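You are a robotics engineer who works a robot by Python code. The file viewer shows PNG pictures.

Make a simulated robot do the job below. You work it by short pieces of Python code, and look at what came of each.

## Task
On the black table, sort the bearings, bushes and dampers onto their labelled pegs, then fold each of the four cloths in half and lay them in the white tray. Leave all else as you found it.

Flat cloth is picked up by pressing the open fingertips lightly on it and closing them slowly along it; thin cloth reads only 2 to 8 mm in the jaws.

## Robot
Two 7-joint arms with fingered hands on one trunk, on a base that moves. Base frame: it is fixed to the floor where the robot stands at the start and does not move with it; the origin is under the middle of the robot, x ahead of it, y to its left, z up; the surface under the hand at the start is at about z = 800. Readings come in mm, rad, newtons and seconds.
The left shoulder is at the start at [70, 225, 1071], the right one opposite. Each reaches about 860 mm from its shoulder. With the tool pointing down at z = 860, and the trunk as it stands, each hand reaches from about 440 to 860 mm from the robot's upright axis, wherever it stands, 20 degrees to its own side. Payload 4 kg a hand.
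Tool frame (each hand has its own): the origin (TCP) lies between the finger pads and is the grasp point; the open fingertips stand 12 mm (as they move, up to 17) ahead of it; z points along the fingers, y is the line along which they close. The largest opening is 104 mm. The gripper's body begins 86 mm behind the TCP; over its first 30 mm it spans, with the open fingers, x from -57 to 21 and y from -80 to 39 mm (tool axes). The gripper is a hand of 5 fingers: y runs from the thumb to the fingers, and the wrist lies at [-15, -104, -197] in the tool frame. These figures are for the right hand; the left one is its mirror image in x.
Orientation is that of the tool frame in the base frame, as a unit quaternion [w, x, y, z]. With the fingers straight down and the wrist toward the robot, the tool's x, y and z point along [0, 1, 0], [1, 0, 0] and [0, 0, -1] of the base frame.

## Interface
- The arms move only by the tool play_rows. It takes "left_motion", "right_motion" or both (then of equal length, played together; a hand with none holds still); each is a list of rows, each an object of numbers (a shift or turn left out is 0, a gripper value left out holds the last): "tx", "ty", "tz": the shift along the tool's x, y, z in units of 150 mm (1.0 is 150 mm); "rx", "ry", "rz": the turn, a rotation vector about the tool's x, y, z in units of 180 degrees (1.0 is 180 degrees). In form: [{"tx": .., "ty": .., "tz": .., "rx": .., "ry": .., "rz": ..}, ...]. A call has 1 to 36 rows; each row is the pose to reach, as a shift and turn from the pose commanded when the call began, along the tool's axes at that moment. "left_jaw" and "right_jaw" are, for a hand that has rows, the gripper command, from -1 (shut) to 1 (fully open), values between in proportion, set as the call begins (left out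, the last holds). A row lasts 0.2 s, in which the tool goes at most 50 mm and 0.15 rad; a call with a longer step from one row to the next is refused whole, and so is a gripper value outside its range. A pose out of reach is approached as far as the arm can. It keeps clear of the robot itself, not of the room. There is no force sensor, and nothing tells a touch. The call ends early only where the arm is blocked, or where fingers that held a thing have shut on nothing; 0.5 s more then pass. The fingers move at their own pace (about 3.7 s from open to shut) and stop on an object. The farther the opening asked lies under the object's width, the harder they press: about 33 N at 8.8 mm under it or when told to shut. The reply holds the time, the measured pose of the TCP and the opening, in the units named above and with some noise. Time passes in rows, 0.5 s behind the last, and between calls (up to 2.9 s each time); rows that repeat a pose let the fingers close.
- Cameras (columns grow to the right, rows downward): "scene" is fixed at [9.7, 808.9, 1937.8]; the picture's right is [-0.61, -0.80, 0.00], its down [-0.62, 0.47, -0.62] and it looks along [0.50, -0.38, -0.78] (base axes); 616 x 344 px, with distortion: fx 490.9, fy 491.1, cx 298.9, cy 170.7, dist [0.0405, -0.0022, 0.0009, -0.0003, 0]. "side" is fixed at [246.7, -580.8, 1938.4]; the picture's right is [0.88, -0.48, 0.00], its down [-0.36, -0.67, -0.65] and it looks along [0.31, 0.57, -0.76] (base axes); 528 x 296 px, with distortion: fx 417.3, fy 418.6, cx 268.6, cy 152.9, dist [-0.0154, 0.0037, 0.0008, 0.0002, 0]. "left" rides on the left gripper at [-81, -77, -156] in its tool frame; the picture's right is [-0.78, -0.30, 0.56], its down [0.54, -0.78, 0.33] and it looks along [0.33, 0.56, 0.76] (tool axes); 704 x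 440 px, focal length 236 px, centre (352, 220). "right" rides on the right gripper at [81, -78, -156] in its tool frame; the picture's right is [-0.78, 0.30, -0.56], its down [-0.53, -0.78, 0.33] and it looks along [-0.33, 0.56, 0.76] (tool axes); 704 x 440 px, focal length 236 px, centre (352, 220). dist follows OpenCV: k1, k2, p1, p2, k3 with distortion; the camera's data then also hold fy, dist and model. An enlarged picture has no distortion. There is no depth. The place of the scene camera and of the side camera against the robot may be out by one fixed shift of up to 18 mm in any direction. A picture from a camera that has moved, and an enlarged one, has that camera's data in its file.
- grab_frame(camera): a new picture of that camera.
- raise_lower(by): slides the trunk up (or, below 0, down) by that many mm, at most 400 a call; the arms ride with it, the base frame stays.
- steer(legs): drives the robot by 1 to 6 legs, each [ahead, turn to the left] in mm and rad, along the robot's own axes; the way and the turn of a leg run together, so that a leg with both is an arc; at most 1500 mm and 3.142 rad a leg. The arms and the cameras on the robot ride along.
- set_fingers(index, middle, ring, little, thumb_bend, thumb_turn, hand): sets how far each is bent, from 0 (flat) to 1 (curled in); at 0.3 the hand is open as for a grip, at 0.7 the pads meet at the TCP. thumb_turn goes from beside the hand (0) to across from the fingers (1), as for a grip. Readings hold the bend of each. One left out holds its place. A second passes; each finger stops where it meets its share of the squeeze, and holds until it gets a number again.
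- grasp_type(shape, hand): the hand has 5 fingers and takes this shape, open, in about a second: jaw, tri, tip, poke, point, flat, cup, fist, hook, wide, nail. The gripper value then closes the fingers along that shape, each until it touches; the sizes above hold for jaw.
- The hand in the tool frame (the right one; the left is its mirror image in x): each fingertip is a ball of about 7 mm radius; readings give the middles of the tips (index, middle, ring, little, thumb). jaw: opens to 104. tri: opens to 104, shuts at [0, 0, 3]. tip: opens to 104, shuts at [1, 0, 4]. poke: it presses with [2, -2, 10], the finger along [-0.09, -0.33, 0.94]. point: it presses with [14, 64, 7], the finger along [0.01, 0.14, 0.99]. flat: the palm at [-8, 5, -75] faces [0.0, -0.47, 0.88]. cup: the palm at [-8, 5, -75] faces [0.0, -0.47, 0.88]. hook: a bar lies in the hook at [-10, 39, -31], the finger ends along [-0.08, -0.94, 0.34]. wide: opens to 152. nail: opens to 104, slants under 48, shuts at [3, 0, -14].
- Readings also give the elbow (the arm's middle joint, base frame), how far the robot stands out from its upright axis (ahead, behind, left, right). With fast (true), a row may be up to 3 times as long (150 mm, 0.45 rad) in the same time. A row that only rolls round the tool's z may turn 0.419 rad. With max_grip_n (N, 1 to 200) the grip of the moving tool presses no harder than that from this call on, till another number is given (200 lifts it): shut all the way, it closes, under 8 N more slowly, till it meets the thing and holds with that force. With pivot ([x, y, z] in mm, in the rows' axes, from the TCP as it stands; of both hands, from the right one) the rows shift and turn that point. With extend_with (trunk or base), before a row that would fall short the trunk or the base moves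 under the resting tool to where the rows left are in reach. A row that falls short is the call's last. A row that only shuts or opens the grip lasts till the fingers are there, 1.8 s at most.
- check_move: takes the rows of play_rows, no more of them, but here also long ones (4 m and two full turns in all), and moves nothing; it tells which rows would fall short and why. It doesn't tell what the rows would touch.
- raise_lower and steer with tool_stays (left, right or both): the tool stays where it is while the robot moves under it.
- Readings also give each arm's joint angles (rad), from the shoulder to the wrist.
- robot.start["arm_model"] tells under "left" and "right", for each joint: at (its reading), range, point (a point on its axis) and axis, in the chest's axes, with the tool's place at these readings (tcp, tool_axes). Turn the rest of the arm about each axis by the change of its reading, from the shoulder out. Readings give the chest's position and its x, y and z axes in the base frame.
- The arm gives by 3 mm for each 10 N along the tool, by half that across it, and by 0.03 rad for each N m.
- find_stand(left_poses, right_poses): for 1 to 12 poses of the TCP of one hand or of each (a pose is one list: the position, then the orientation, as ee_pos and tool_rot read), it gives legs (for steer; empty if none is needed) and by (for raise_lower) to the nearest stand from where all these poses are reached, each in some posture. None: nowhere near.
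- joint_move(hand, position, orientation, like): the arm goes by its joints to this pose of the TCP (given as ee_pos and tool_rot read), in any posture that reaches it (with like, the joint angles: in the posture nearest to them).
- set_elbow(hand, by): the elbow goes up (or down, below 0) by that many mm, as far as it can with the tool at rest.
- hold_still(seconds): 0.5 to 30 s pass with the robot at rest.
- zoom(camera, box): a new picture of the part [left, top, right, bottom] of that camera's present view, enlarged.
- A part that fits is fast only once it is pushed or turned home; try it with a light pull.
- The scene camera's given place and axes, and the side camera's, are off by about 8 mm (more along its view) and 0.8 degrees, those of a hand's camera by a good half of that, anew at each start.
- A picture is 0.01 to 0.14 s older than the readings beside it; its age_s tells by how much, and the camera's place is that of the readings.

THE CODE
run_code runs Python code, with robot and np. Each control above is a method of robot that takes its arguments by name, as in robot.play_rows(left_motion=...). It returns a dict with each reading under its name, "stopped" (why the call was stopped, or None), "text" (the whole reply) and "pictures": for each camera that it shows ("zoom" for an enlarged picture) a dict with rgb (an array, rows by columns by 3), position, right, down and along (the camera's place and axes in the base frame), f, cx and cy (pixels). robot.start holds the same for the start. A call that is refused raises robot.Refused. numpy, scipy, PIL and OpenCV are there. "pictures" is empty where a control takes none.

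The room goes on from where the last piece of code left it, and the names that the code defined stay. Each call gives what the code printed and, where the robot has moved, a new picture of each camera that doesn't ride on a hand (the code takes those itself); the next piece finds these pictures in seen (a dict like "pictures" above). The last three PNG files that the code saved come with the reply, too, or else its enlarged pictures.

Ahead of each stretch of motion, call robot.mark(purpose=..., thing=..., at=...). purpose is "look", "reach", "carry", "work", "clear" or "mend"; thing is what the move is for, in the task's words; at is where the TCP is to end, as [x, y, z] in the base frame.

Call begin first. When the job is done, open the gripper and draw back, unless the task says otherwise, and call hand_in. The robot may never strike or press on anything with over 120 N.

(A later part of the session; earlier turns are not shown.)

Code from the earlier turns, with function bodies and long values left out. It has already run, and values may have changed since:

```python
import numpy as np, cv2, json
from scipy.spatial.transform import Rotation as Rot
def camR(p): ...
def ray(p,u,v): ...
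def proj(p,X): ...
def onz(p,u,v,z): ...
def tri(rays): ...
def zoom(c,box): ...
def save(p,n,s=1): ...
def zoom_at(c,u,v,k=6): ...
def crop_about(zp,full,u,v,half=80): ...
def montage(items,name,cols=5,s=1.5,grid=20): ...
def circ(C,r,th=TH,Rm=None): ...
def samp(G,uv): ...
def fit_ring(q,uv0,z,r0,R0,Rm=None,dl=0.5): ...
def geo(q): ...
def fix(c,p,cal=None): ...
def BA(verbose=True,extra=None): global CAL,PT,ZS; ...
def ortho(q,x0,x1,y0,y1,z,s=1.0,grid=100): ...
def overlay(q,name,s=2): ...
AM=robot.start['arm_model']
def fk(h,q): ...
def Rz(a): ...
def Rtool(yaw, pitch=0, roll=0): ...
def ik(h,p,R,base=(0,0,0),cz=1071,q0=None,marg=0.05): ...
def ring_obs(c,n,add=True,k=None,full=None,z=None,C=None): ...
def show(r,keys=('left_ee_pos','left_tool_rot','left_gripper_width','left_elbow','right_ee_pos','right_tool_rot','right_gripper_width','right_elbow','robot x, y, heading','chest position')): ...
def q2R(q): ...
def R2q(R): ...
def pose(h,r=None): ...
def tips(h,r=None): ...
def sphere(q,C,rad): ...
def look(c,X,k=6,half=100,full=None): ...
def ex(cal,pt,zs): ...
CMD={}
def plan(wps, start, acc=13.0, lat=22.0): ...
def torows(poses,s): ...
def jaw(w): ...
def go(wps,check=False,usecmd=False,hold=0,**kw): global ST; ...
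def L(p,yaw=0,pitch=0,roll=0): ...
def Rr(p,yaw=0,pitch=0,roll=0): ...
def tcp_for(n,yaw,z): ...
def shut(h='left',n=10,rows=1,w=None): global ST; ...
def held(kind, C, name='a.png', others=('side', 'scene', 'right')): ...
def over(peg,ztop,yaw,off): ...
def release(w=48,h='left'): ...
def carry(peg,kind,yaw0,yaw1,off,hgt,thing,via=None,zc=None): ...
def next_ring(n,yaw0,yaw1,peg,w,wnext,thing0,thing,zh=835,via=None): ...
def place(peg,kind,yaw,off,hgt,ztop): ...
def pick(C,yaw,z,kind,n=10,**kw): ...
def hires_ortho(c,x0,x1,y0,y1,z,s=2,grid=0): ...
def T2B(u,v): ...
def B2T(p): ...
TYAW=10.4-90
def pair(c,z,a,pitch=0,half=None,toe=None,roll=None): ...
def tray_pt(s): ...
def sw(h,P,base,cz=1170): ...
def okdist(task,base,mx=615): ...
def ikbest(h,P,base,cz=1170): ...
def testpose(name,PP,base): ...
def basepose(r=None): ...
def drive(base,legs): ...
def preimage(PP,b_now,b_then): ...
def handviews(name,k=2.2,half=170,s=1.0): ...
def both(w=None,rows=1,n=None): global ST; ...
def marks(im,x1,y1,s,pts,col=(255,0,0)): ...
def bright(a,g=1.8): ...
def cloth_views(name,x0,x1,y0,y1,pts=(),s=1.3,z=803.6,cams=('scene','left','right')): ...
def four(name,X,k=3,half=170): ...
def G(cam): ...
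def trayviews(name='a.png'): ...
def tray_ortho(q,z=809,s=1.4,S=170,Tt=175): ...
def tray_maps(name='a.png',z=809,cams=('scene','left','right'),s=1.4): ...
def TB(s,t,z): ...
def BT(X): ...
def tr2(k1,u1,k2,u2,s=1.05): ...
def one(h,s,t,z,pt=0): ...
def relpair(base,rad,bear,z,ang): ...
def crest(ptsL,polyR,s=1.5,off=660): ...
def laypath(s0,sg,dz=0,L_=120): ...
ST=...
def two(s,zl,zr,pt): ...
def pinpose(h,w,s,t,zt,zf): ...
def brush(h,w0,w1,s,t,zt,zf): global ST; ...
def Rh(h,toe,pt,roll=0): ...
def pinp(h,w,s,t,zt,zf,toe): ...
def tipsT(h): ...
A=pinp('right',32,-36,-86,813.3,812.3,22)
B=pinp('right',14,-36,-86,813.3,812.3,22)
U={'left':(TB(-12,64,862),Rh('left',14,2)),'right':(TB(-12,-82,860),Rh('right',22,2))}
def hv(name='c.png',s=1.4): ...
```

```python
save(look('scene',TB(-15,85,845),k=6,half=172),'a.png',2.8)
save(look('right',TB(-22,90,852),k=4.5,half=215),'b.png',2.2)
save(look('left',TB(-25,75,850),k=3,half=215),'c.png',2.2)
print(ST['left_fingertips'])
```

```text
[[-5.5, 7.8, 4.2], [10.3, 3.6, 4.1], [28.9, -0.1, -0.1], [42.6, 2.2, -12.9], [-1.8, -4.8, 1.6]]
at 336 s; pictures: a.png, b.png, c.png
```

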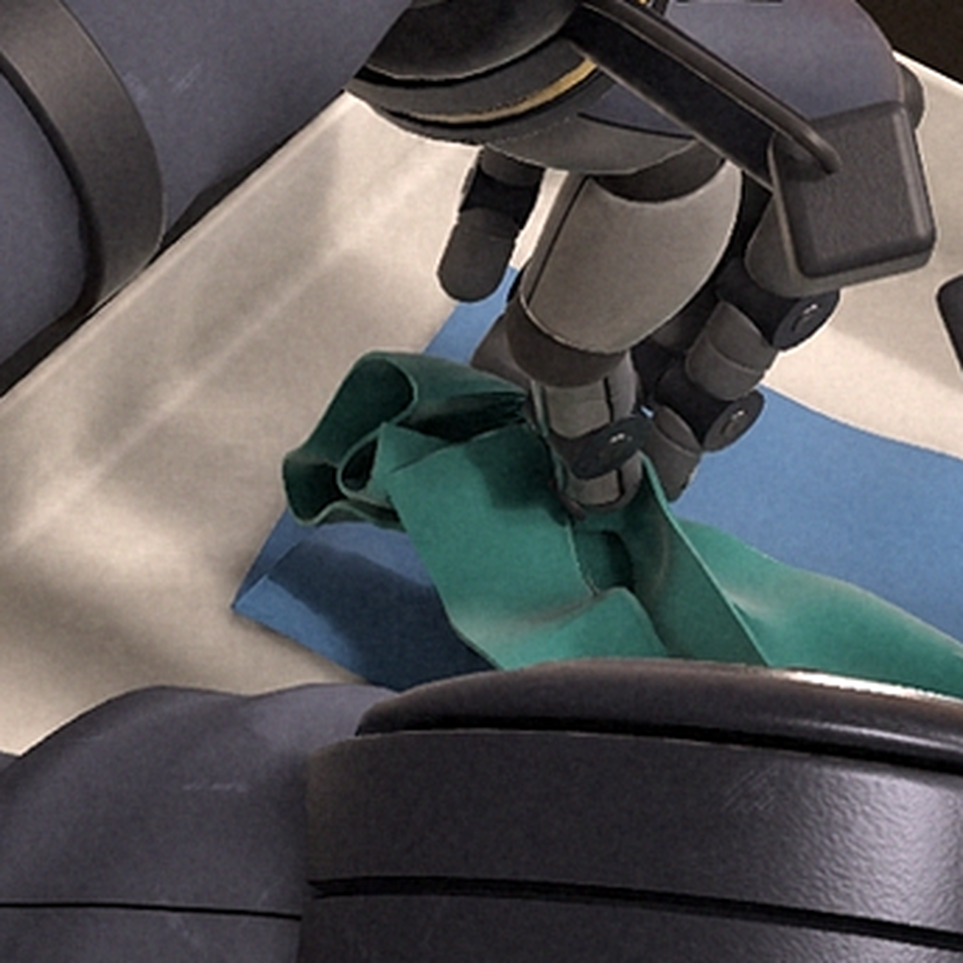

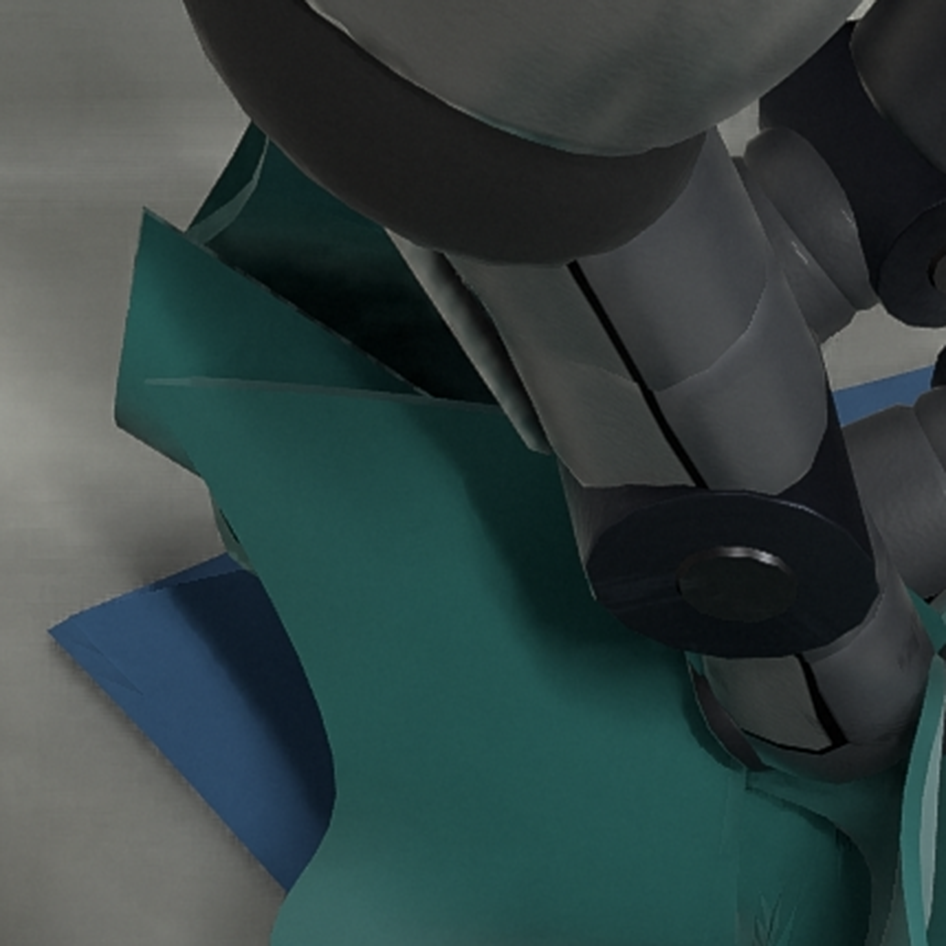

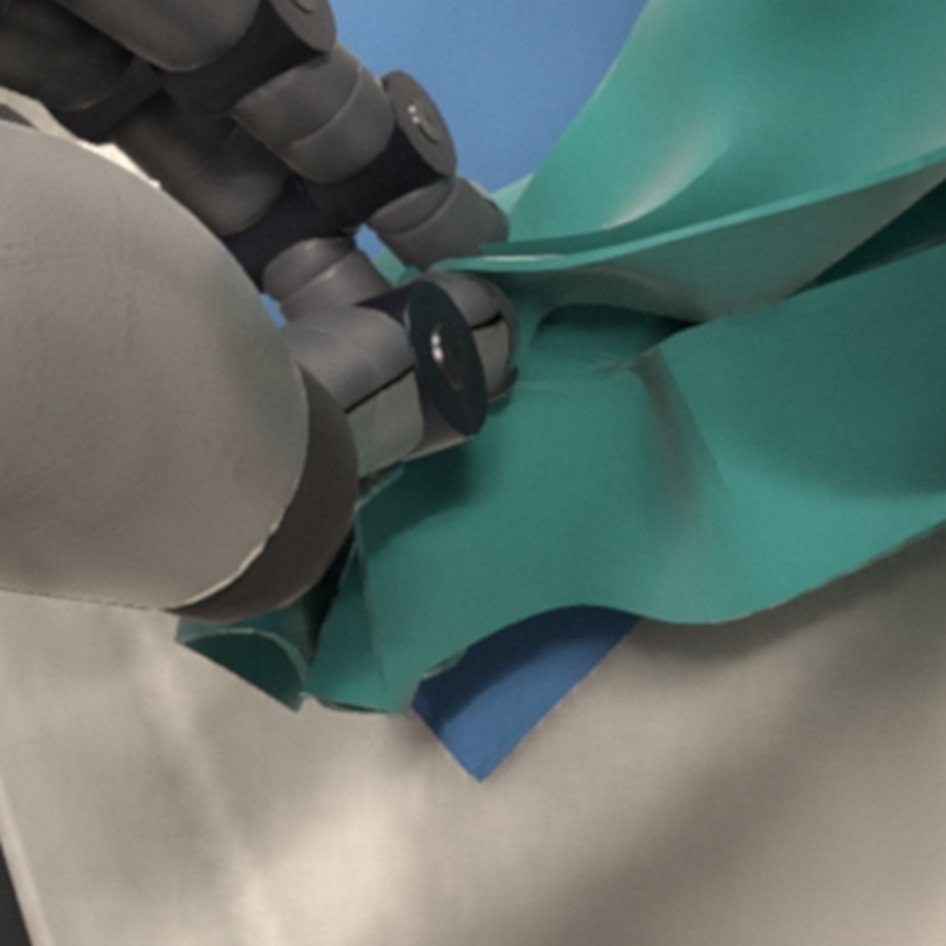

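```python
print({k:v for k,v in ST.items() if 'bend' in k or 'finger' in k})
robot.mark(purpose='mend',thing='green cloth',at=pose('left')[0].round().tolist())
ST=robot.set_fingers(middle=0.52,ring=0.52,little=0.52,hand='left')
print(ST['stopped'],{k:v for k,v in ST.items() if ('bend' in k or 'finger' in k or 'width' in k)})
save(look('scene',TB(-15,85,845),k=6,half=172),'a.png',2.5)
save(look('right',TB(-15,70,845),k=2.5,half=215),'b.png',2.0)
```

```text
{'left_bend': [0.67, 0.71, 0.72, 0.72, 0.69, 1.0], 'left_fingertips': [[-5.5, 7.8, 4.2], [10.3, 3.6, 4.1], [28.9, -0.1, -0.1], [42.6, 2.2, -12.9], [-1.8, -4.8, 1.6]], 'right_bend': [0.68, 0.69, 0.71, 0.71, 0.69, 1.0], 'right_fingertips': [[6.8, 10.1, 4.0], [-12.7, 9.0, 3.8], [-28.0, 3.0, 0.6], [-42.1, 5.2, -12.1], [1.4, -5.8, 1.2]]}
None {'left_gripper_width': 0.0, 'left_bend': [0.67, 0.56, 0.62, 0.56, 0.71, 1.0], 'left_fingertips': [[-5.5, 7.8, 4.2], [11.3, 26.7, 4.1], [26.6, 19.4, 0.0], [45.3, 26.7, -11.7], [-0.2, -3.4, 1.7]], 'right_gripper_width': 3.1, 'right_bend': [0.68, 0.69, 0.71, 0.71, 0.69, 1.0], 'right_fingertips': [[6.8, 10.1, 4.0], [-12.7, 9.0, 3.8], [-28.0, 3.0, 0.6], [-42.1, 5.2, -12.1], [1.4, -5.8, 1.2]]}
at 338 s; pictures: scene, side, a.png, b.png
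```

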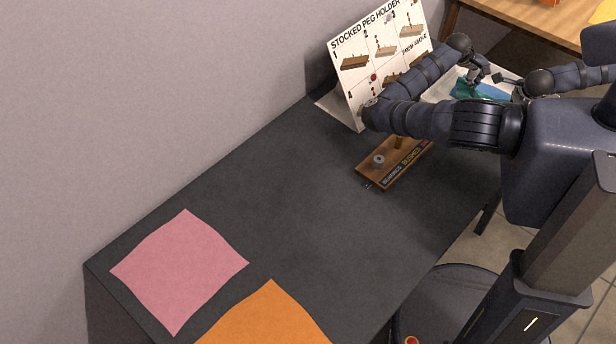

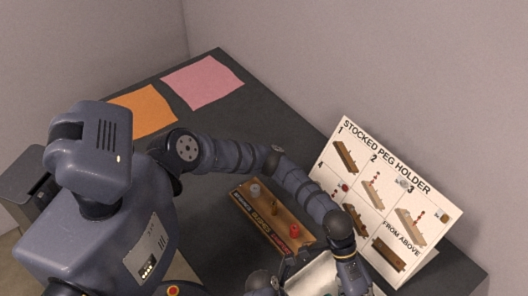

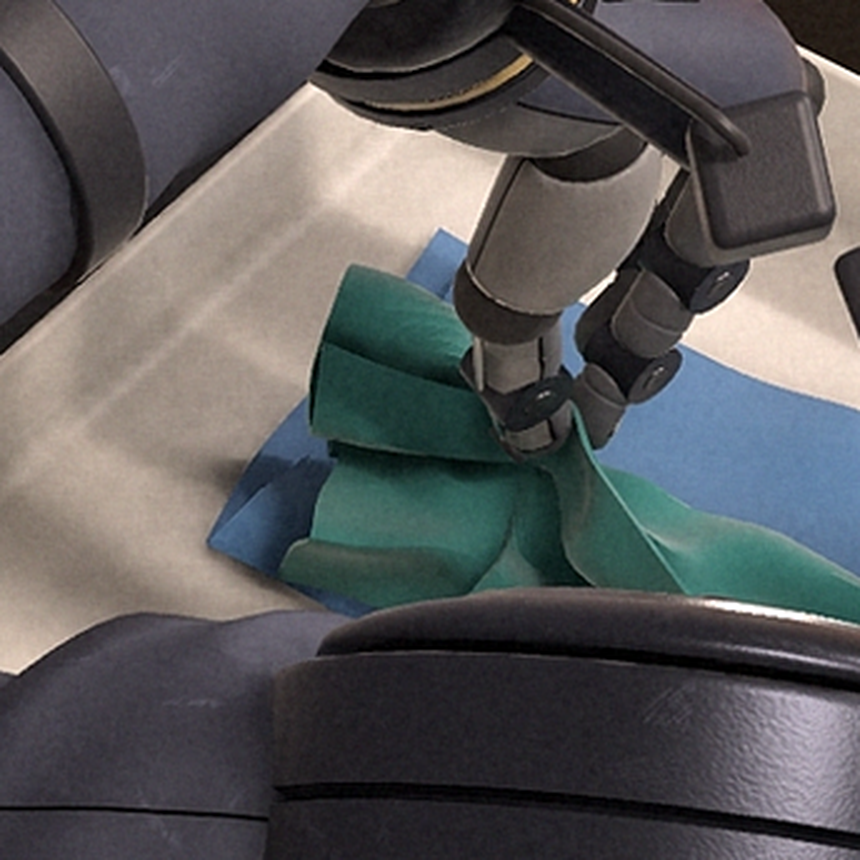

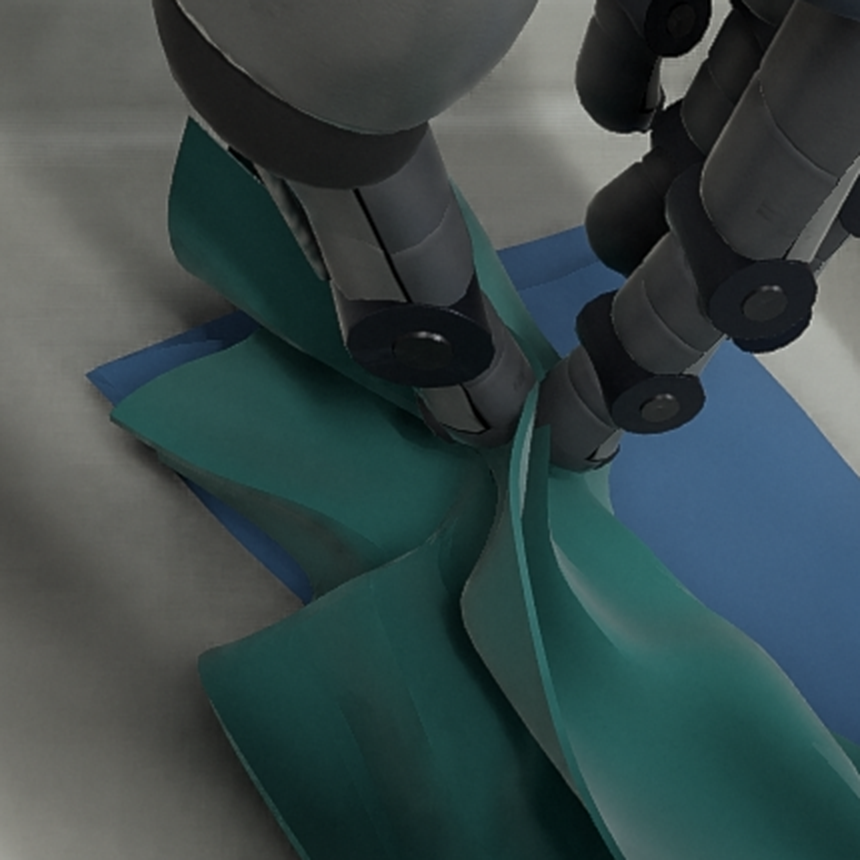

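```python
U={'left':(TB(25,72,935),Rh('left',14,0)),'right':(TB(30,-88,935),Rh('right',20,0))}
robot.mark(purpose='mend',thing='green cloth',at=U['left'][0].round().tolist())
r=go([(U,9,0)],usecmd=True)
hv()
save(look('scene',TB(15,50,880),k=4.5,half=172),'a.png',2.5)
save(look('right',TB(20,70,900),k=2.0,half=215),'b.png',2.0)
```

```text
left 10 rows t 340.1 at [ 638.  -358.9  935.4] err [ 0.7 -0.3  0.4] rot [-0.46  0.01  0.05] w 0.0 elbow [643.0, 33.0, 1013.0]
right 10 rows t 340.1 at [ 480.7 -392.   935.4] err [-0.2  0.4  0.4] rot [ 0.22  0.06 -0.13] w 3.4 elbow [179.0, -499.0, 1202.0]
at 340 s; pictures: scene, side, c.png, a.png, b.png
```

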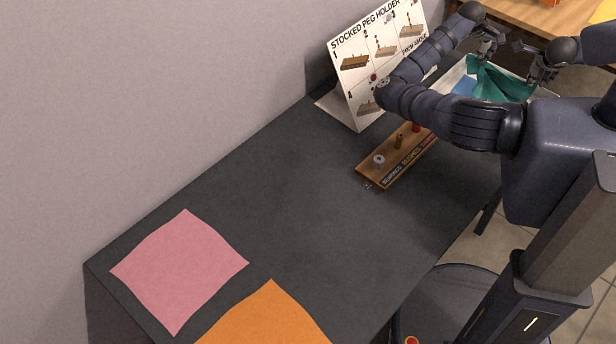

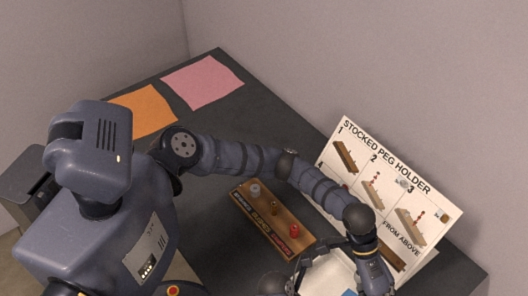

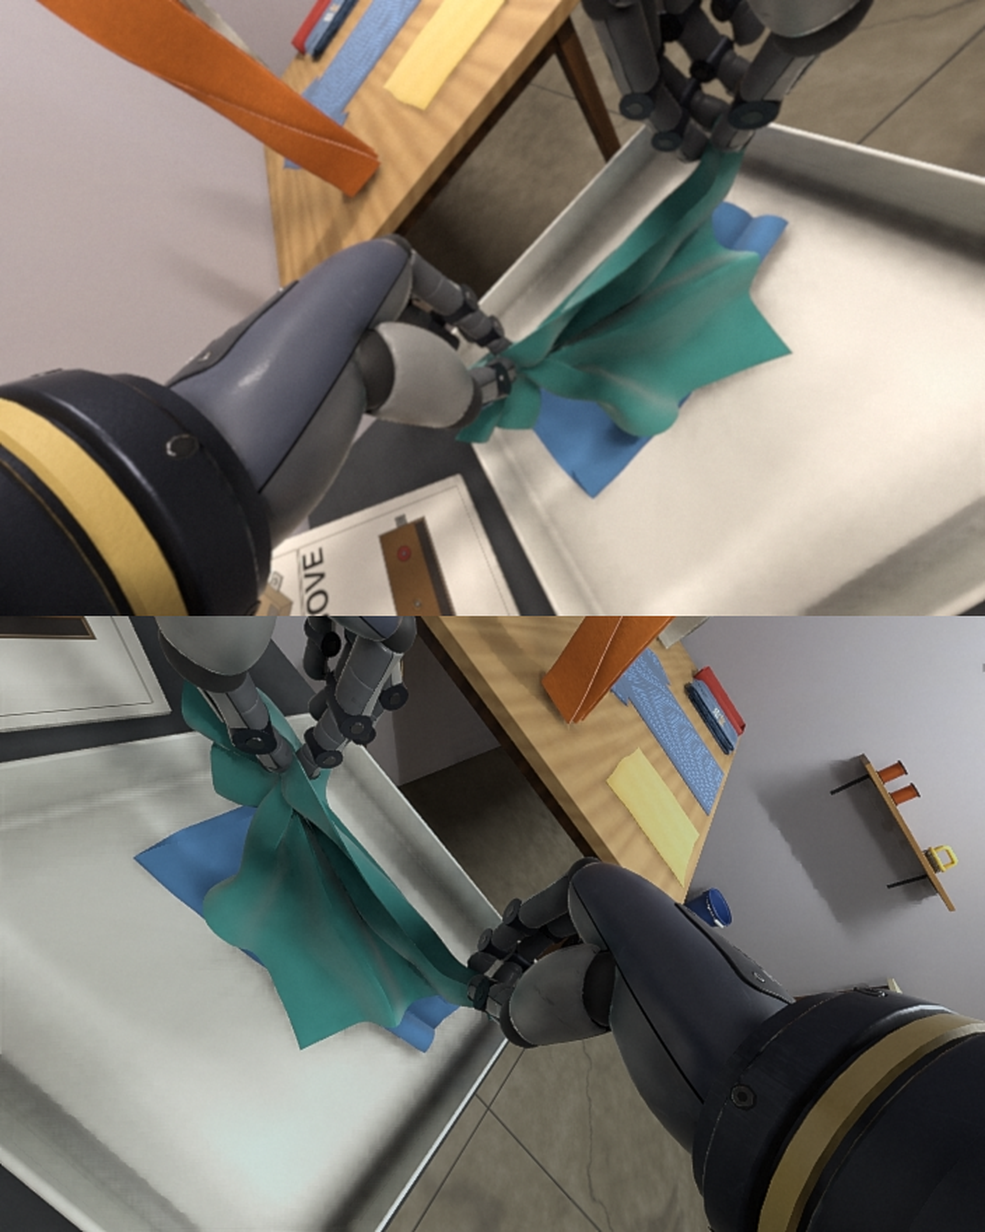

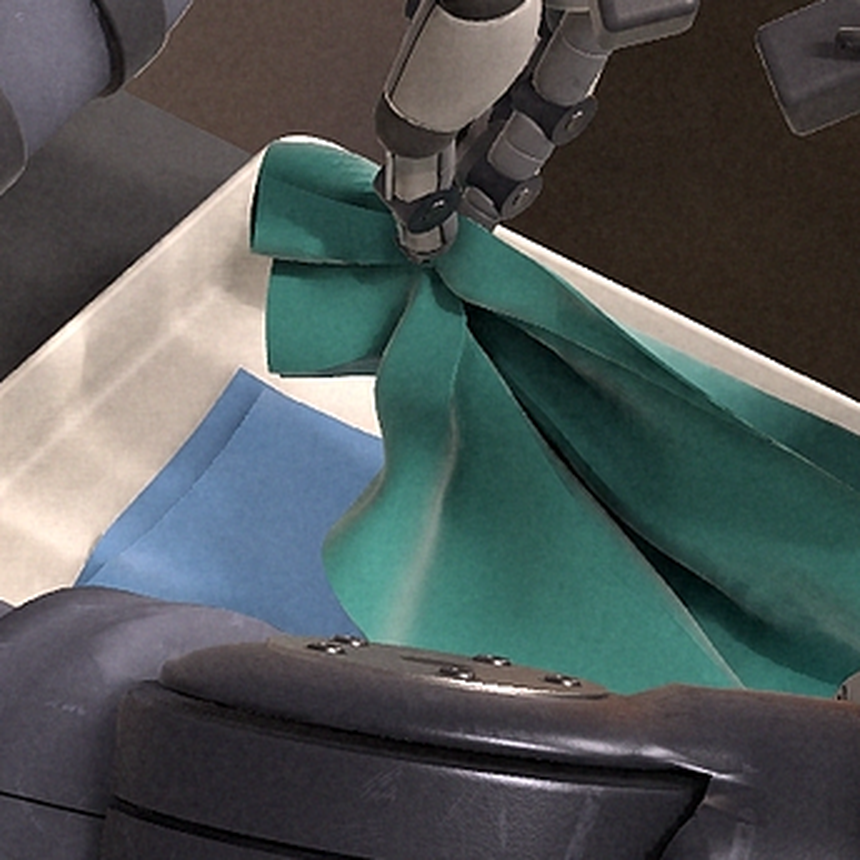

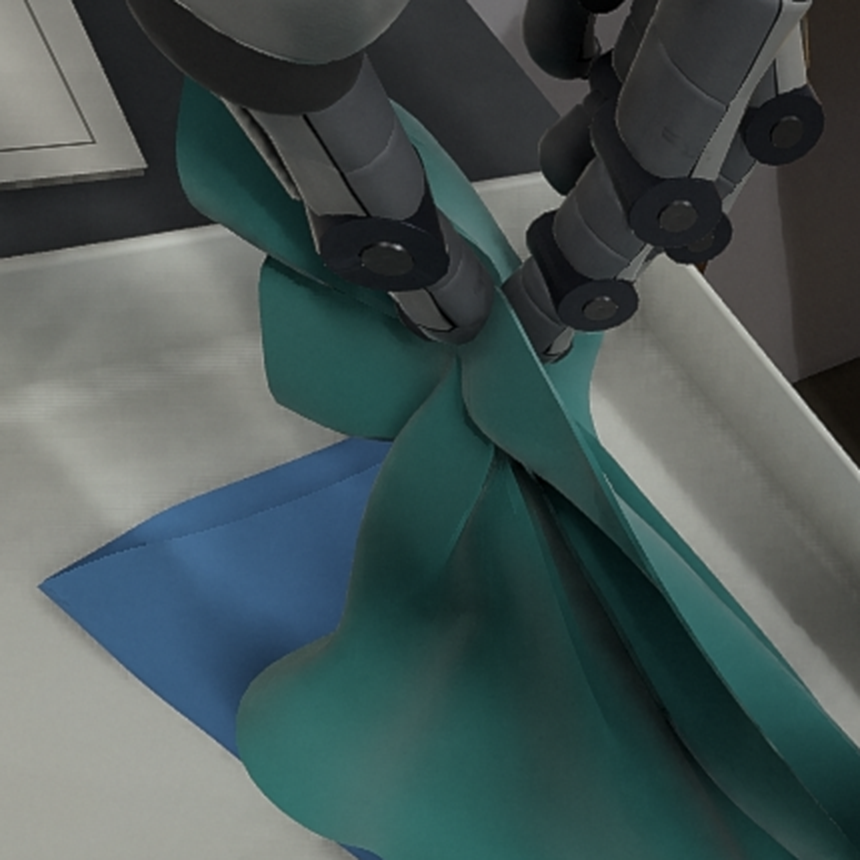

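```python
for z,pt in((1090,0),(1110,10),(1130,20)):
    W=[({'left':(TB(20,75,960),Rh('left',14,0)),'right':(TB(20,-85,975),Rh('right',20,0))},14,10),
       ({'left':(TB(0,140,960),Rh('left',14,0,20)),'right':(TB(0,-40,z),Rh('right',20,pt))},14,0)]
    r=go(W,check=True)
print(Rh('left',0,0,30).round(2), (Rz(-TYAW)@Rh('left',0,0,30)).round(2))
print(ST['left_joint_angles'] if 'left_joint_angles' in ST else [k for k in ST])
```

```text
13 rows: every row is in reach
left fingertips at the last pose, as now bent (base frame): [[693.0, -329.0, 957.0], [707.0, -352.0, 952.0], [723.0, -354.0, 950.0], [742.0, -357.0, 956.0], [699.0, -317.0, 959.0]]
right fingertips at the last pose, as now bent (base frame): [[533.0, -360.0, 1086.0], [516.0, -367.0, 1086.0], [499.0, -371.0, 1090.0], [488.0, -380.0, 1102.0], [522.0, -350.0, 1089.0]]
14 rows: every row is in reach
left fingertips at the last pose, as now bent (base frame): [[693.0, -329.0, 957.0], [707.0, -352.0, 952.0], [723.0, -354.0, 950.0], [742.0, -357.0, 956.0], [699.0, -317.0, 959.0]]
right fingertips at the last pose, as now bent (base frame): [[533.0, -360.0, 1107.0], [517.0, -367.0, 1108.0], [499.0, -371.0, 1112.0], [488.0, -378.0, 1125.0], [522.0, -350.0, 1108.0]]
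16 rows: every row is in reach
left fingertips at the last pose, as now bent (base frame): [[693.0, -329.0, 957.0], [707.0, -352.0, 952.0], [723.0, -354.0, 950.0], [742.0, -357.0, 956.0], [699.0, -317.0, 959.0]]
right fingertips at the last pose, as now bent (base frame): [[533.0, -360.0, 1129.0], [517.0, -367.0, 1130.0], [499.0, -370.0, 1134.0], [487.0, -375.0, 1148.0], [522.0, -350.0, 1128.0]]
[[ 0.85  0.18 -0.49]
 [ 0.16 -0.98 -0.09]
 [-0.5   0.   -0.87]] [[-0.    1.   -0.  ]
 [ 0.87 -0.   -0.5 ]
 [-0.5   0.   -0.87]]
['stopped', 'text', 'time_s', 'left_ee_pos', 'left_tool_rot', 'left_gripper_width', 'left_shape', 'left_bend', 'left_fingertips', 'left_joint angles', 'left_elbow', 'right_ee_pos', 'right_tool_rot', 'right_gripper_width', 'right_shape', 'right_bend', 'right_fingertips', 'right_joint angles', 'right_elbow', "left joints allow a turn about the tool's z of", "right joints allow a turn about the tool's z of", 'trunk travel left (down, up)', 'robot x, y, heading', 'stands out', 'chest position', 'chest axes', 'pictures']
at 340 s; pictures: scene, side
```

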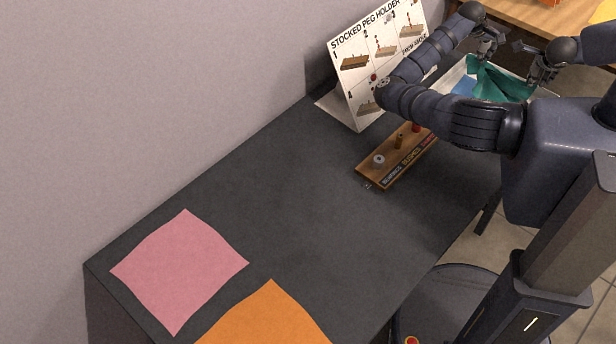

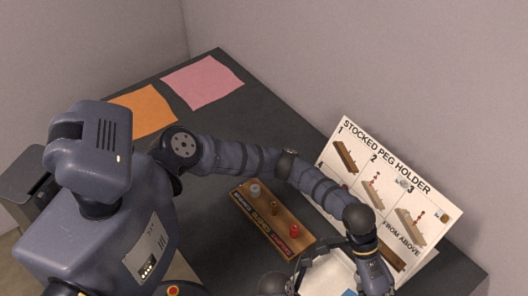

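```python
robot.mark(purpose='mend',thing='green cloth',at=TB(10,-45,1060).round().tolist())
shut('left',n=None,rows=1,w=30)
W=[({'left':(TB(22,95,950),Rh('left',14,0,5)),'right':(TB(25,-80,975),Rh('right',20,0))},12,10),
   ({'left':(TB(10,125,960),Rh('left',14,0,20)),'right':(TB(15,-45,1060),Rh('right',20,5))},12,0)]
r=go(W,usecmd=True)
hv()
save(look('scene',TB(15,-20,930),k=3,half=172),'a.png',2.5)
```

```text
t 341.3 None w 30.1 [638.2, -358.7, 935.2] [[-6.5, 22.6, 4.4], [11.1, 21.8, 3.9], [26.8, 23.0, -0.2], [42.9, 25.3, -11.9], [0.4, -24.1, 3.8]]
left 12 rows t 344.0 at [ 687.3 -333.5  960.4] err [0.5 0.8 0.4] rot [-0.16  0.29  0.02] w 29.8 elbow [651.0, 28.0, 1030.0]
right 12 rows t 344.0 at [ 520.2 -370.3 1060.1] err [-0.2 -0.4  0.1] rot [ 0.01  0.15 -0.25] w 3.4 elbow [208.0, -462.0, 1272.0]
at 346 s; pictures: scene, side, c.png, a.png
```

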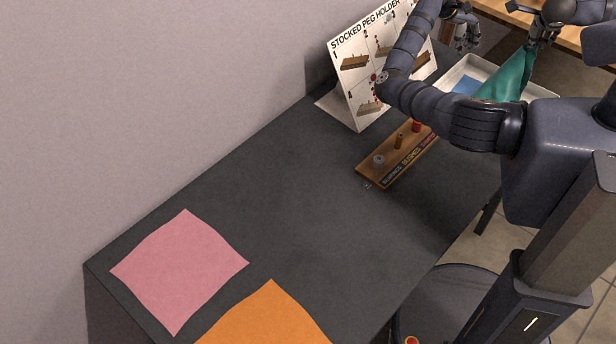

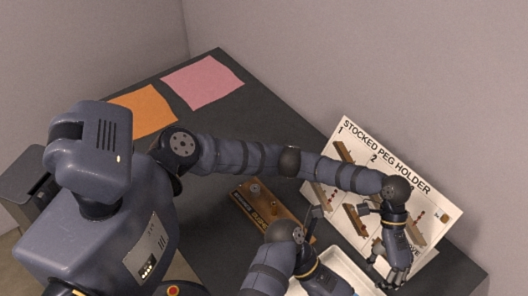

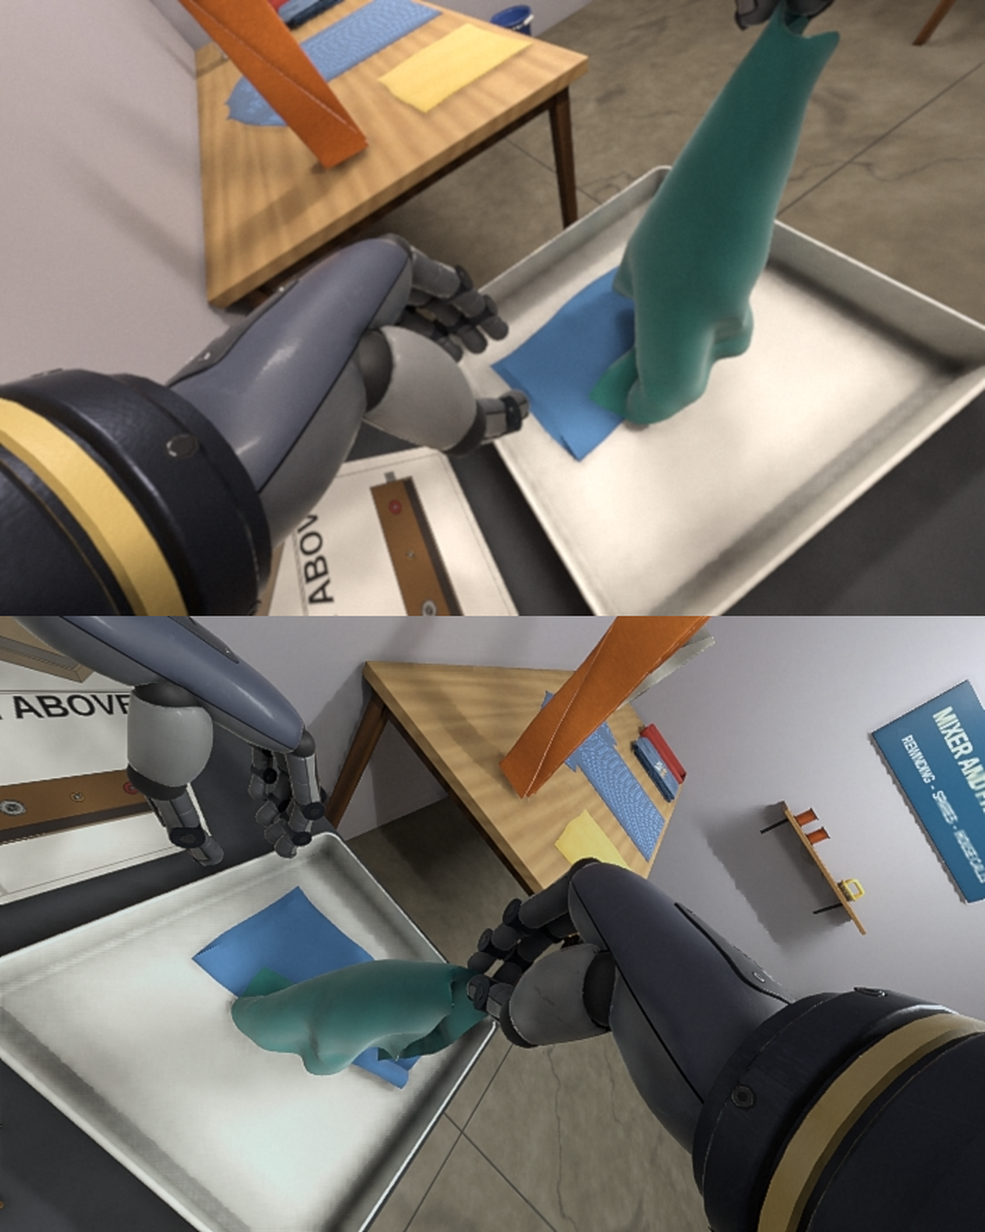

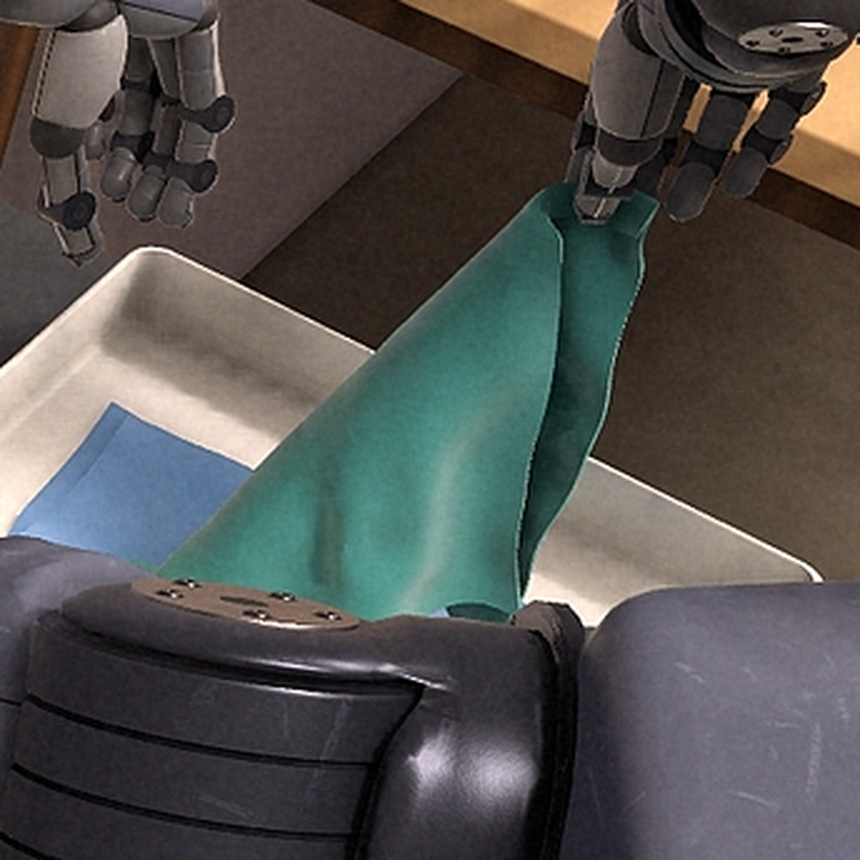

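```python
def Rshake(az,down,spin=0):
    # left hand: z along azimuth az (from +s, CCW), tilted down; y to its left
    z=np.array([np.cos(np.radians(down)),0,-np.sin(np.radians(down))]); y=np.array([0,1.,0]); x=np.cross(y,z)
    return Rz(TYAW+az)@np.c_[x,y,z]@Rot.from_euler('z',spin,degrees=True).as_matrix()
b=basepose()
for s,t,z in((15,-45,1140),(50,-30,1140),(80,0,1140),(60,-80,1140)):
    for yaw in(-40,-55,-65):
        q,e,el=ik('right',TB(s,t,z),Rh('right',yaw,0),b,1168,q0=ST['right_joint angles'],marg=0.05); rg=np.array(AM['right']['range'])
        print('R',(s,t,z),yaw,q.round(2),round(e,1),round(np.minimum(q-rg[:,0],rg[:,1]-q).min(),2),BT(el).round())
    for az,dn in((0,30),(20,30),(0,45),(20,45)):
        q,e,el=ik('left',TB(s-30,t,z-195),Rshake(az,dn),b,1168,q0=ST['left_joint angles'],marg=0.05); rg=np.array(AM['left']['range'])
        print('   L',az,dn,q.round(2),round(e,1),round(np.minimum(q-rg[:,0],rg[:,1]-q).min(),2),BT(el).round())
```

```text
R (15, -45, 1140) -40 [ 2.19 -0.21 -1.92  1.08  1.87 -1.96  2.32] 0.0 0.05 [ -51. -299. 1348.]
R (15, -45, 1140) -55 [ 2.26 -0.34 -2.18  0.9   2.19 -1.96  2.4 ] 0.1 0.05 [ -89. -277. 1354.]
R (15, -45, 1140) -65 [ 2.28 -0.35 -2.25  0.88  2.31 -1.96  2.52] 9.7 0.05 [ -92. -277. 1357.]
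   L 0 30 [-0.   -0.04 -0.62  2.28 -0.75 -1.34  1.79] 0.0 0.23 [-437. -137.  839.]
   L 20 30 [ 0.02 -0.23 -0.71  2.1  -1.17 -1.51  2.01] 0.1 0.17 [-399. -188.  850.]
   L 0 45 [ 0.38  0.14 -0.81  2.25 -0.5  -1.88  1.86] 0.1 0.13 [-363.  -27.  868.]
   L 20 45 [ 0.28 -0.18 -0.75  2.07 -0.97 -1.92  1.84] 0.0 0.09 [-339. -133.  862.]
R (50, -30, 1140) -40 [ 2.13 -0.25 -1.94  0.9   1.79 -1.96  2.18] 0.0 0.05 [ -51. -285. 1330.]
R (50, -30, 1140) -55 [ 2.19 -0.35 -2.2   0.76  2.1  -1.96  2.3 ] 6.7 0.05 [ -79. -268. 1335.]
R (50, -30, 1140) -65 [ 2.2  -0.35 -2.26  0.75  2.23 -1.96  2.44] 18.0 0.05 [ -80. -270. 1338.]
   L 0 30 [ 0.1  -0.06 -0.57  2.17 -0.7  -1.33  1.8 ] 0.0 0.34 [-405. -125.  843.]
   L 20 30 [ 0.12 -0.25 -0.65  1.99 -1.12 -1.49  2.02] 0.0 0.15 [-368. -176.  856.]
   L 0 45 [ 0.44  0.12 -0.76  2.13 -0.44 -1.82  1.86] 0.0 0.19 [-343.  -24.  877.]
   L 20 45 [ 0.42 -0.12 -0.75  1.95 -0.83 -1.95  1.93] 0.0 0.06 [-310.  -96.  876.]
R (80, 0, 1140) -40 [ 2.04 -0.35 -1.92  0.61  1.65 -1.96  2.  ] 5.5 0.05 [ -64. -256. 1298.]
R (80, 0, 1140) -55 [ 2.08 -0.35 -2.07  0.61  1.89 -1.96  2.23] 24.3 0.05 [ -67. -259. 1308.]
R (80, 0, 1140) -65 [ 2.1  -0.35 -2.16  0.61  2.04 -1.96  2.38] 35.8 0.05 [ -68. -261. 1312.]
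   L 0 30 [ 0.19 -0.05 -0.5   2.07 -0.61 -1.29  1.79] 0.1 0.35 [-380. -107.  849.]
   L 20 30 [ 0.22 -0.25 -0.56  1.89 -1.05 -1.44  2.02] 0.0 0.15 [-343. -160.  862.]
   L 0 45 [ 0.5   0.12 -0.7   2.02 -0.37 -1.73  1.85] 0.0 0.28 [-330.  -12.  887.]
   L 20 45 [ 0.54 -0.06 -0.73  1.84 -0.67 -1.93  2.01] 0.0 0.08 [-291.  -59.  893.]
R (60, -80, 1140) -40 [ 2.16 -0.06 -1.89  1.19  1.78 -1.96  2.29] 0.0 0.05 [ -14. -335. 1346.]
R (60, -80, 1140) -55 [ 2.23 -0.18 -2.11  1.03  2.04 -1.96  2.4 ] 0.0 0.05 [ -45. -311. 1357.]
R (60, -80, 1140) -65 [ 2.27 -0.27 -2.31  0.91  2.27 -1.96  2.45] 0.0 0.05 [ -70. -293. 1359.]
   L 0 30 [ 0.09 -0.14 -0.7   2.12 -0.84 -1.36  1.86] 0.0 0.26 [-396. -152.  846.]
   L 20 30 [ 0.11 -0.32 -0.75  1.91 -1.22 -1.54  2.09] 0.0 0.08 [-360. -200.  863.]
   L 0 45 [ 0.45  0.01 -0.86  2.07 -0.55 -1.87  1.89] 0.2 0.14 [-323.  -56.  877.]
   L 20 45 [ 0.38 -0.25 -0.81  1.87 -0.94 -1.95  1.95] 0.0 0.05 [-301. -139.  880.]
at 346 s; pictures: none, as the robot has not moved
```

```python
def iks(h,P,cz,q0=None):
    q,e,el=ik(h,P[0],P[1],b,cz,q0=ST[h+'_joint angles'] if q0 is None else q0,marg=0.06); rg=np.array(AM[h]['range'])
    return q,round(e,1),round(np.minimum(q-rg[:,0],rg[:,1]-q).min(),2),BT(el).round()
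def ikpath(h,P,cz,n=8):
    p0,R0_=pose(h); q=np.array(ST[h+'_joint angles']); rv=Rot.from_matrix(P[1]@R0_.T).as_rotvec()
    for a in np.linspace(0,1,n+1)[1:]:
        o=iks(h,(p0+(P[0]-p0)*a,Rot.from_rotvec(rv*a).as_matrix()@R0_),1168+(cz-1168)*min(1,2*a),q); q=o[0]
    return (o[0].round(2),)+o[1:]
for cz in(1300,1400):
  for s,t,z in((15,-45,1120),(50,-60,1120)):
    for yaw in(-55,-80,-105): print(cz,'R',(s,t,z),yaw,*ikpath('right',(TB(s,t,z),Rh('right',yaw,0)),cz))
    for az,dn in((0,45),(-25,45),(-50,45),(-25,55)): print('      L',az,dn,*ikpath('left',(TB(s-35,t+15,z-195),Rshake(az,dn)),cz))
save(look('left',TB(0,-30,920),k=1.6,half=215),'a.png',2.2)
save(look('right',TB(0,-40,900),k=2.2,half=215),'b.png',2.2)
save(look('side',TB(-40,-10,900),k=2,half=145),'c.png',2.2)
```

```text
1300 R (15, -45, 1120) -55 [ 1.83 -0.23 -1.91  1.08  1.73 -1.95  2.7 ] 0.0 0.06 [ -16. -270. 1376.]
1300 R (15, -45, 1120) -80 [ 1.88 -0.34 -2.14  0.83  2.12 -1.95  2.92] 1.6 0.06 [ -44. -250. 1382.]
1300 R (15, -45, 1120) -105 [ 1.89 -0.34 -2.42  0.65  2.57 -1.95  2.94] 43.4 0.06 [ -41. -252. 1383.]
      L 0 45 [-0.15 -0.11 -0.45  1.99 -0.77 -1.11  1.73] 0.1 0.29 [-467. -180.  974.]
      L -25 45 [-0.1   0.16 -0.39  2.05 -0.17 -0.97  1.36] 0.1 0.46 [-499.  -92.  973.]
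      L -50 45 [ 0.06  0.46 -0.43  1.96  0.5  -0.83  0.97] 0.0 0.55 [-503.   13. 1002.]
      L -25 55 [ 0.06  0.26 -0.55  2.06 -0.2  -1.23  1.45] 0.0 0.46 [-471.  -42.  980.]
1300 R (50, -60, 1120) -55 [ 1.81 -0.15 -1.9   1.1   1.66 -1.95  2.65] 0.0 0.06 [   4. -288. 1372.]
1300 R (50, -60, 1120) -80 [ 1.87 -0.29 -2.16  0.82  2.08 -1.95  2.85] 0.1 0.06 [ -29. -261. 1380.]
1300 R (50, -60, 1120) -105 [ 1.89 -0.34 -2.51  0.62  2.58 -1.95  2.94] 24.7 0.06 [ -39. -252. 1380.]
      L 0 45 [-0.07 -0.16 -0.49  1.88 -0.81 -1.14  1.77] 0.1 0.24 [-434. -179.  975.]
      L -25 45 [-0.01  0.1  -0.45  1.96 -0.23 -0.98  1.39] 0.1 0.5 [-464.  -98.  971.]
      L -50 45 [ 0.15  0.37 -0.48  1.88  0.44 -0.85  0.99] 0.0 0.63 [-467.    4.  995.]
      L -25 55 [ 0.14  0.19 -0.6   1.95 -0.24 -1.24  1.47] 0.0 0.56 [-435.  -50.  979.]
1400 R (15, -45, 1120) -55 [ 1.54 -0.22 -1.82  1.04  1.42 -1.95  2.74] 0.0 0.06 [  -7. -267. 1385.]
1400 R (15, -45, 1120) -80 [ 1.6  -0.34 -2.04  0.74  1.85 -1.91  2.94] 13.7 0.06 [ -34. -244. 1407.]
1400 R (15, -45, 1120) -105 [ 1.71 -0.34 -2.47  0.64  2.52 -1.79  2.94] 47.1 0.06 [ -32. -247. 1427.]
      L 0 45 [-0.25 -0.34 -0.18  1.7  -0.94 -0.64  1.73] 0.1 0.06 [-455. -252. 1095.]
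      L -25 45 [-0.2  -0.07 -0.19  1.76 -0.12 -0.6   1.04] 0.1 0.33 [-490. -172. 1074.]
      L -50 45 [-0.01  0.33 -0.39  1.67  0.59 -0.59  0.68] 0.0 0.73 [-502.  -30. 1086.]
      L -25 55 [-0.12  0.02 -0.34  1.78 -0.3  -0.84  1.24] 0.1 0.42 [-482. -135. 1070.]
1400 R (50, -60, 1120) -55 [ 1.52 -0.15 -1.79  1.06  1.36 -1.95  2.68] 0.0 0.06 [  11. -285. 1381.]
1400 R (50, -60, 1120) -80 [ 1.56 -0.26 -1.94  0.76  1.7  -1.95  2.92] 0.0 0.06 [ -14. -260. 1390.]
1400 R (50, -60, 1120) -105 [ 1.53 -0.34 -2.11  0.36  2.03 -1.95  2.94] 28.7 0.06 [ -33. -245. 1387.]
      L 0 45 [-0.16 -0.34 -0.24  1.59 -1.02 -0.71  1.85] 0.0 0.06 [-430. -239. 1092.]
      L -25 45 [-0.13 -0.14 -0.21  1.67 -0.21 -0.6   1.09] 0.1 0.26 [-458. -179. 1074.]
      L -50 45 [ 0.06  0.25 -0.43  1.59  0.52 -0.6   0.71] 0.0 0.65 [-468.  -40. 1080.]
      L -25 55 [-0.04 -0.04 -0.38  1.69 -0.36 -0.85  1.28] 0.0 0.36 [-449. -139. 1070.]
at 346 s; pictures: a.png, b.png, c.png
```

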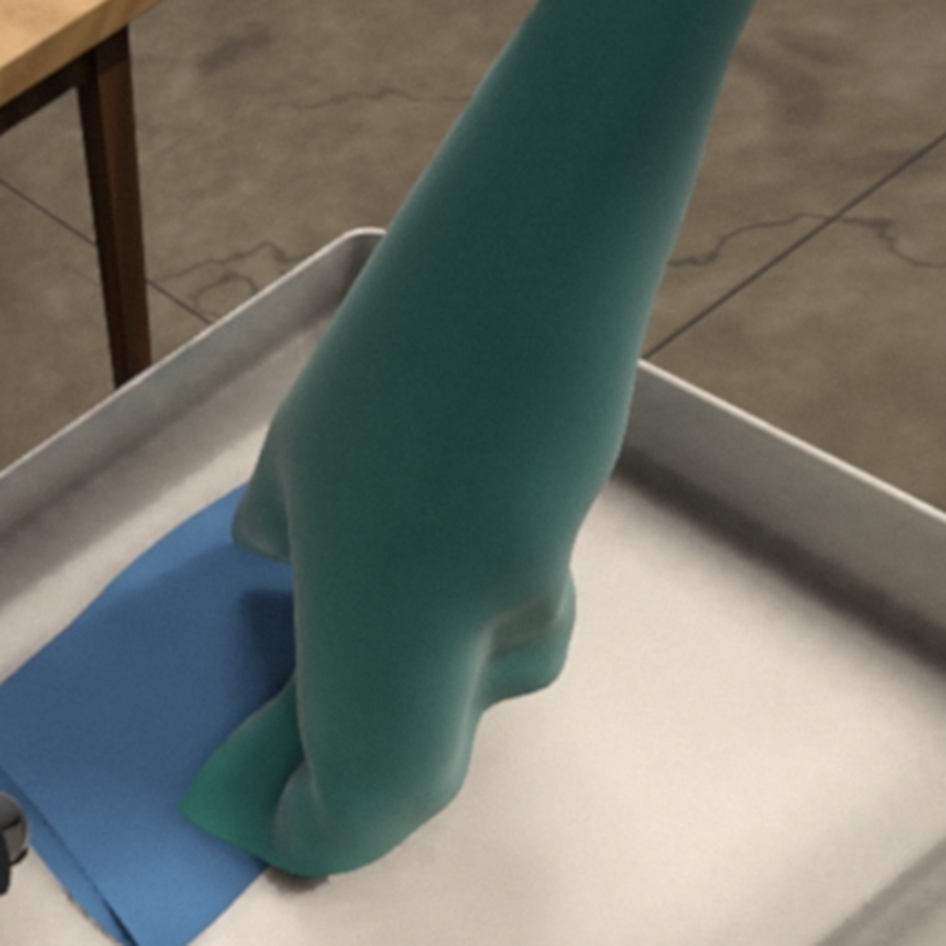

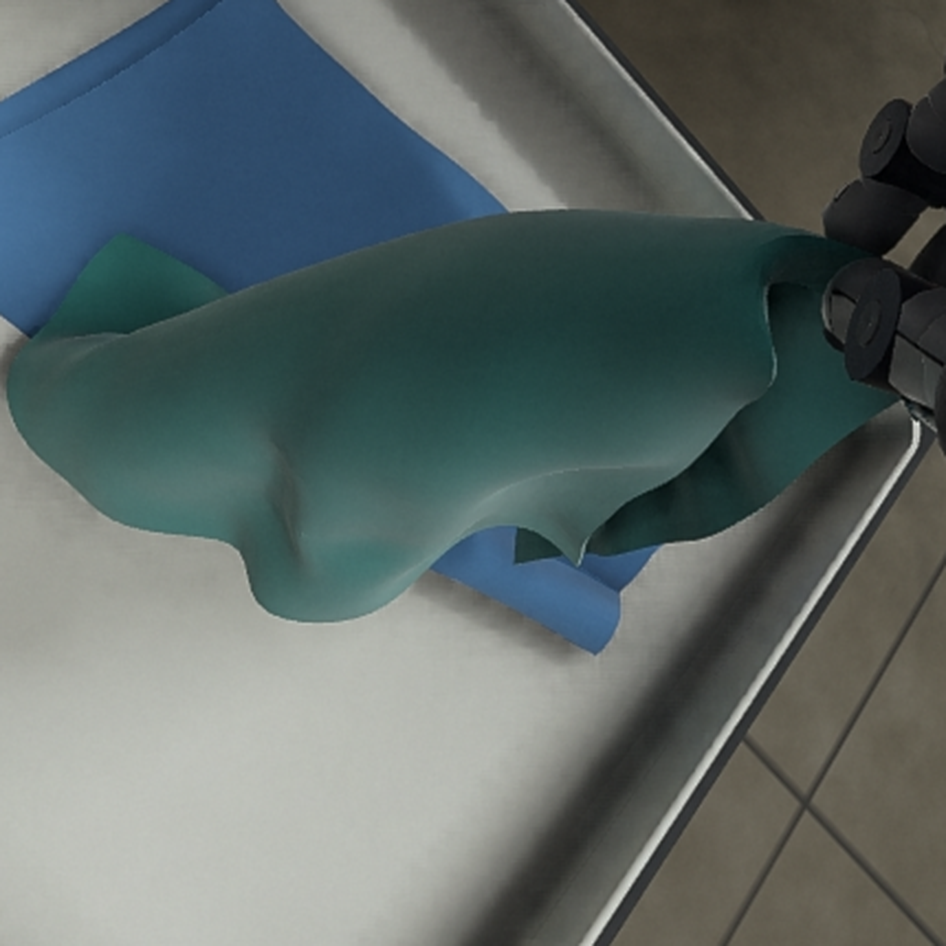

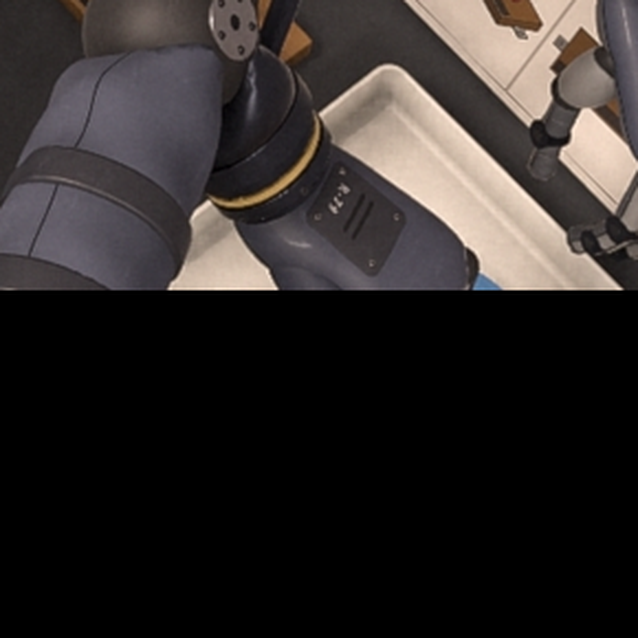

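```python
robot.mark(purpose='mend',thing='green cloth',at=TB(40,-50,1130).round().tolist())
ST=robot.raise_lower(by=150,tool_stays='both'); show(ST)
W=[({'right':(TB(20,-45,1115),Rh('right',8,3)),'left':(TB(-30,115,965),Rh('left',8,5,22))},14,15),
   ({'right':(TB(40,-50,1130),Rh('right',-70,0)),'left':(TB(-110,10,945),Rshake(-15,45))},26,0)]
r=go(W,check=True)
```

```text
t 349.2 stopped None {'left_ee_pos': [687.6, -333.9, 958.8], 'left_tool_rot': [-0.004, 0.984, -0.031, -0.176], 'left_gripper_width': 29.8, 'left_elbow': [621.0, 35.0, 1125.0], 'right_ee_pos': [520.6, -370.4, 1059.4], 'right_tool_rot': [0.043, 0.965, 0.26, -0.005], 'right_gripper_width': 3.1, 'right_elbow': [229.0, -466.0, 1342.0], 'robot x, y, heading': [141.1, -9.2, -0.849], 'chest position': [141.2, -10.8, 1315.8]}
23 rows: every row is in reach
left fingertips at the last pose, as now bent (base frame): [[573.0, -246.0, 947.0], [574.0, -234.0, 935.0], [576.0, -220.0, 927.0], [580.0, -201.0, 924.0], [528.0, -238.0, 943.0]]
right fingertips at the last pose, as now bent (base frame): [[514.0, -407.0, 1127.0], [507.0, -390.0, 1127.0], [502.0, -373.0, 1131.0], [493.0, -362.0, 1143.0], [523.0, -395.0, 1130.0]]
at 350 s; pictures: scene, side
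```

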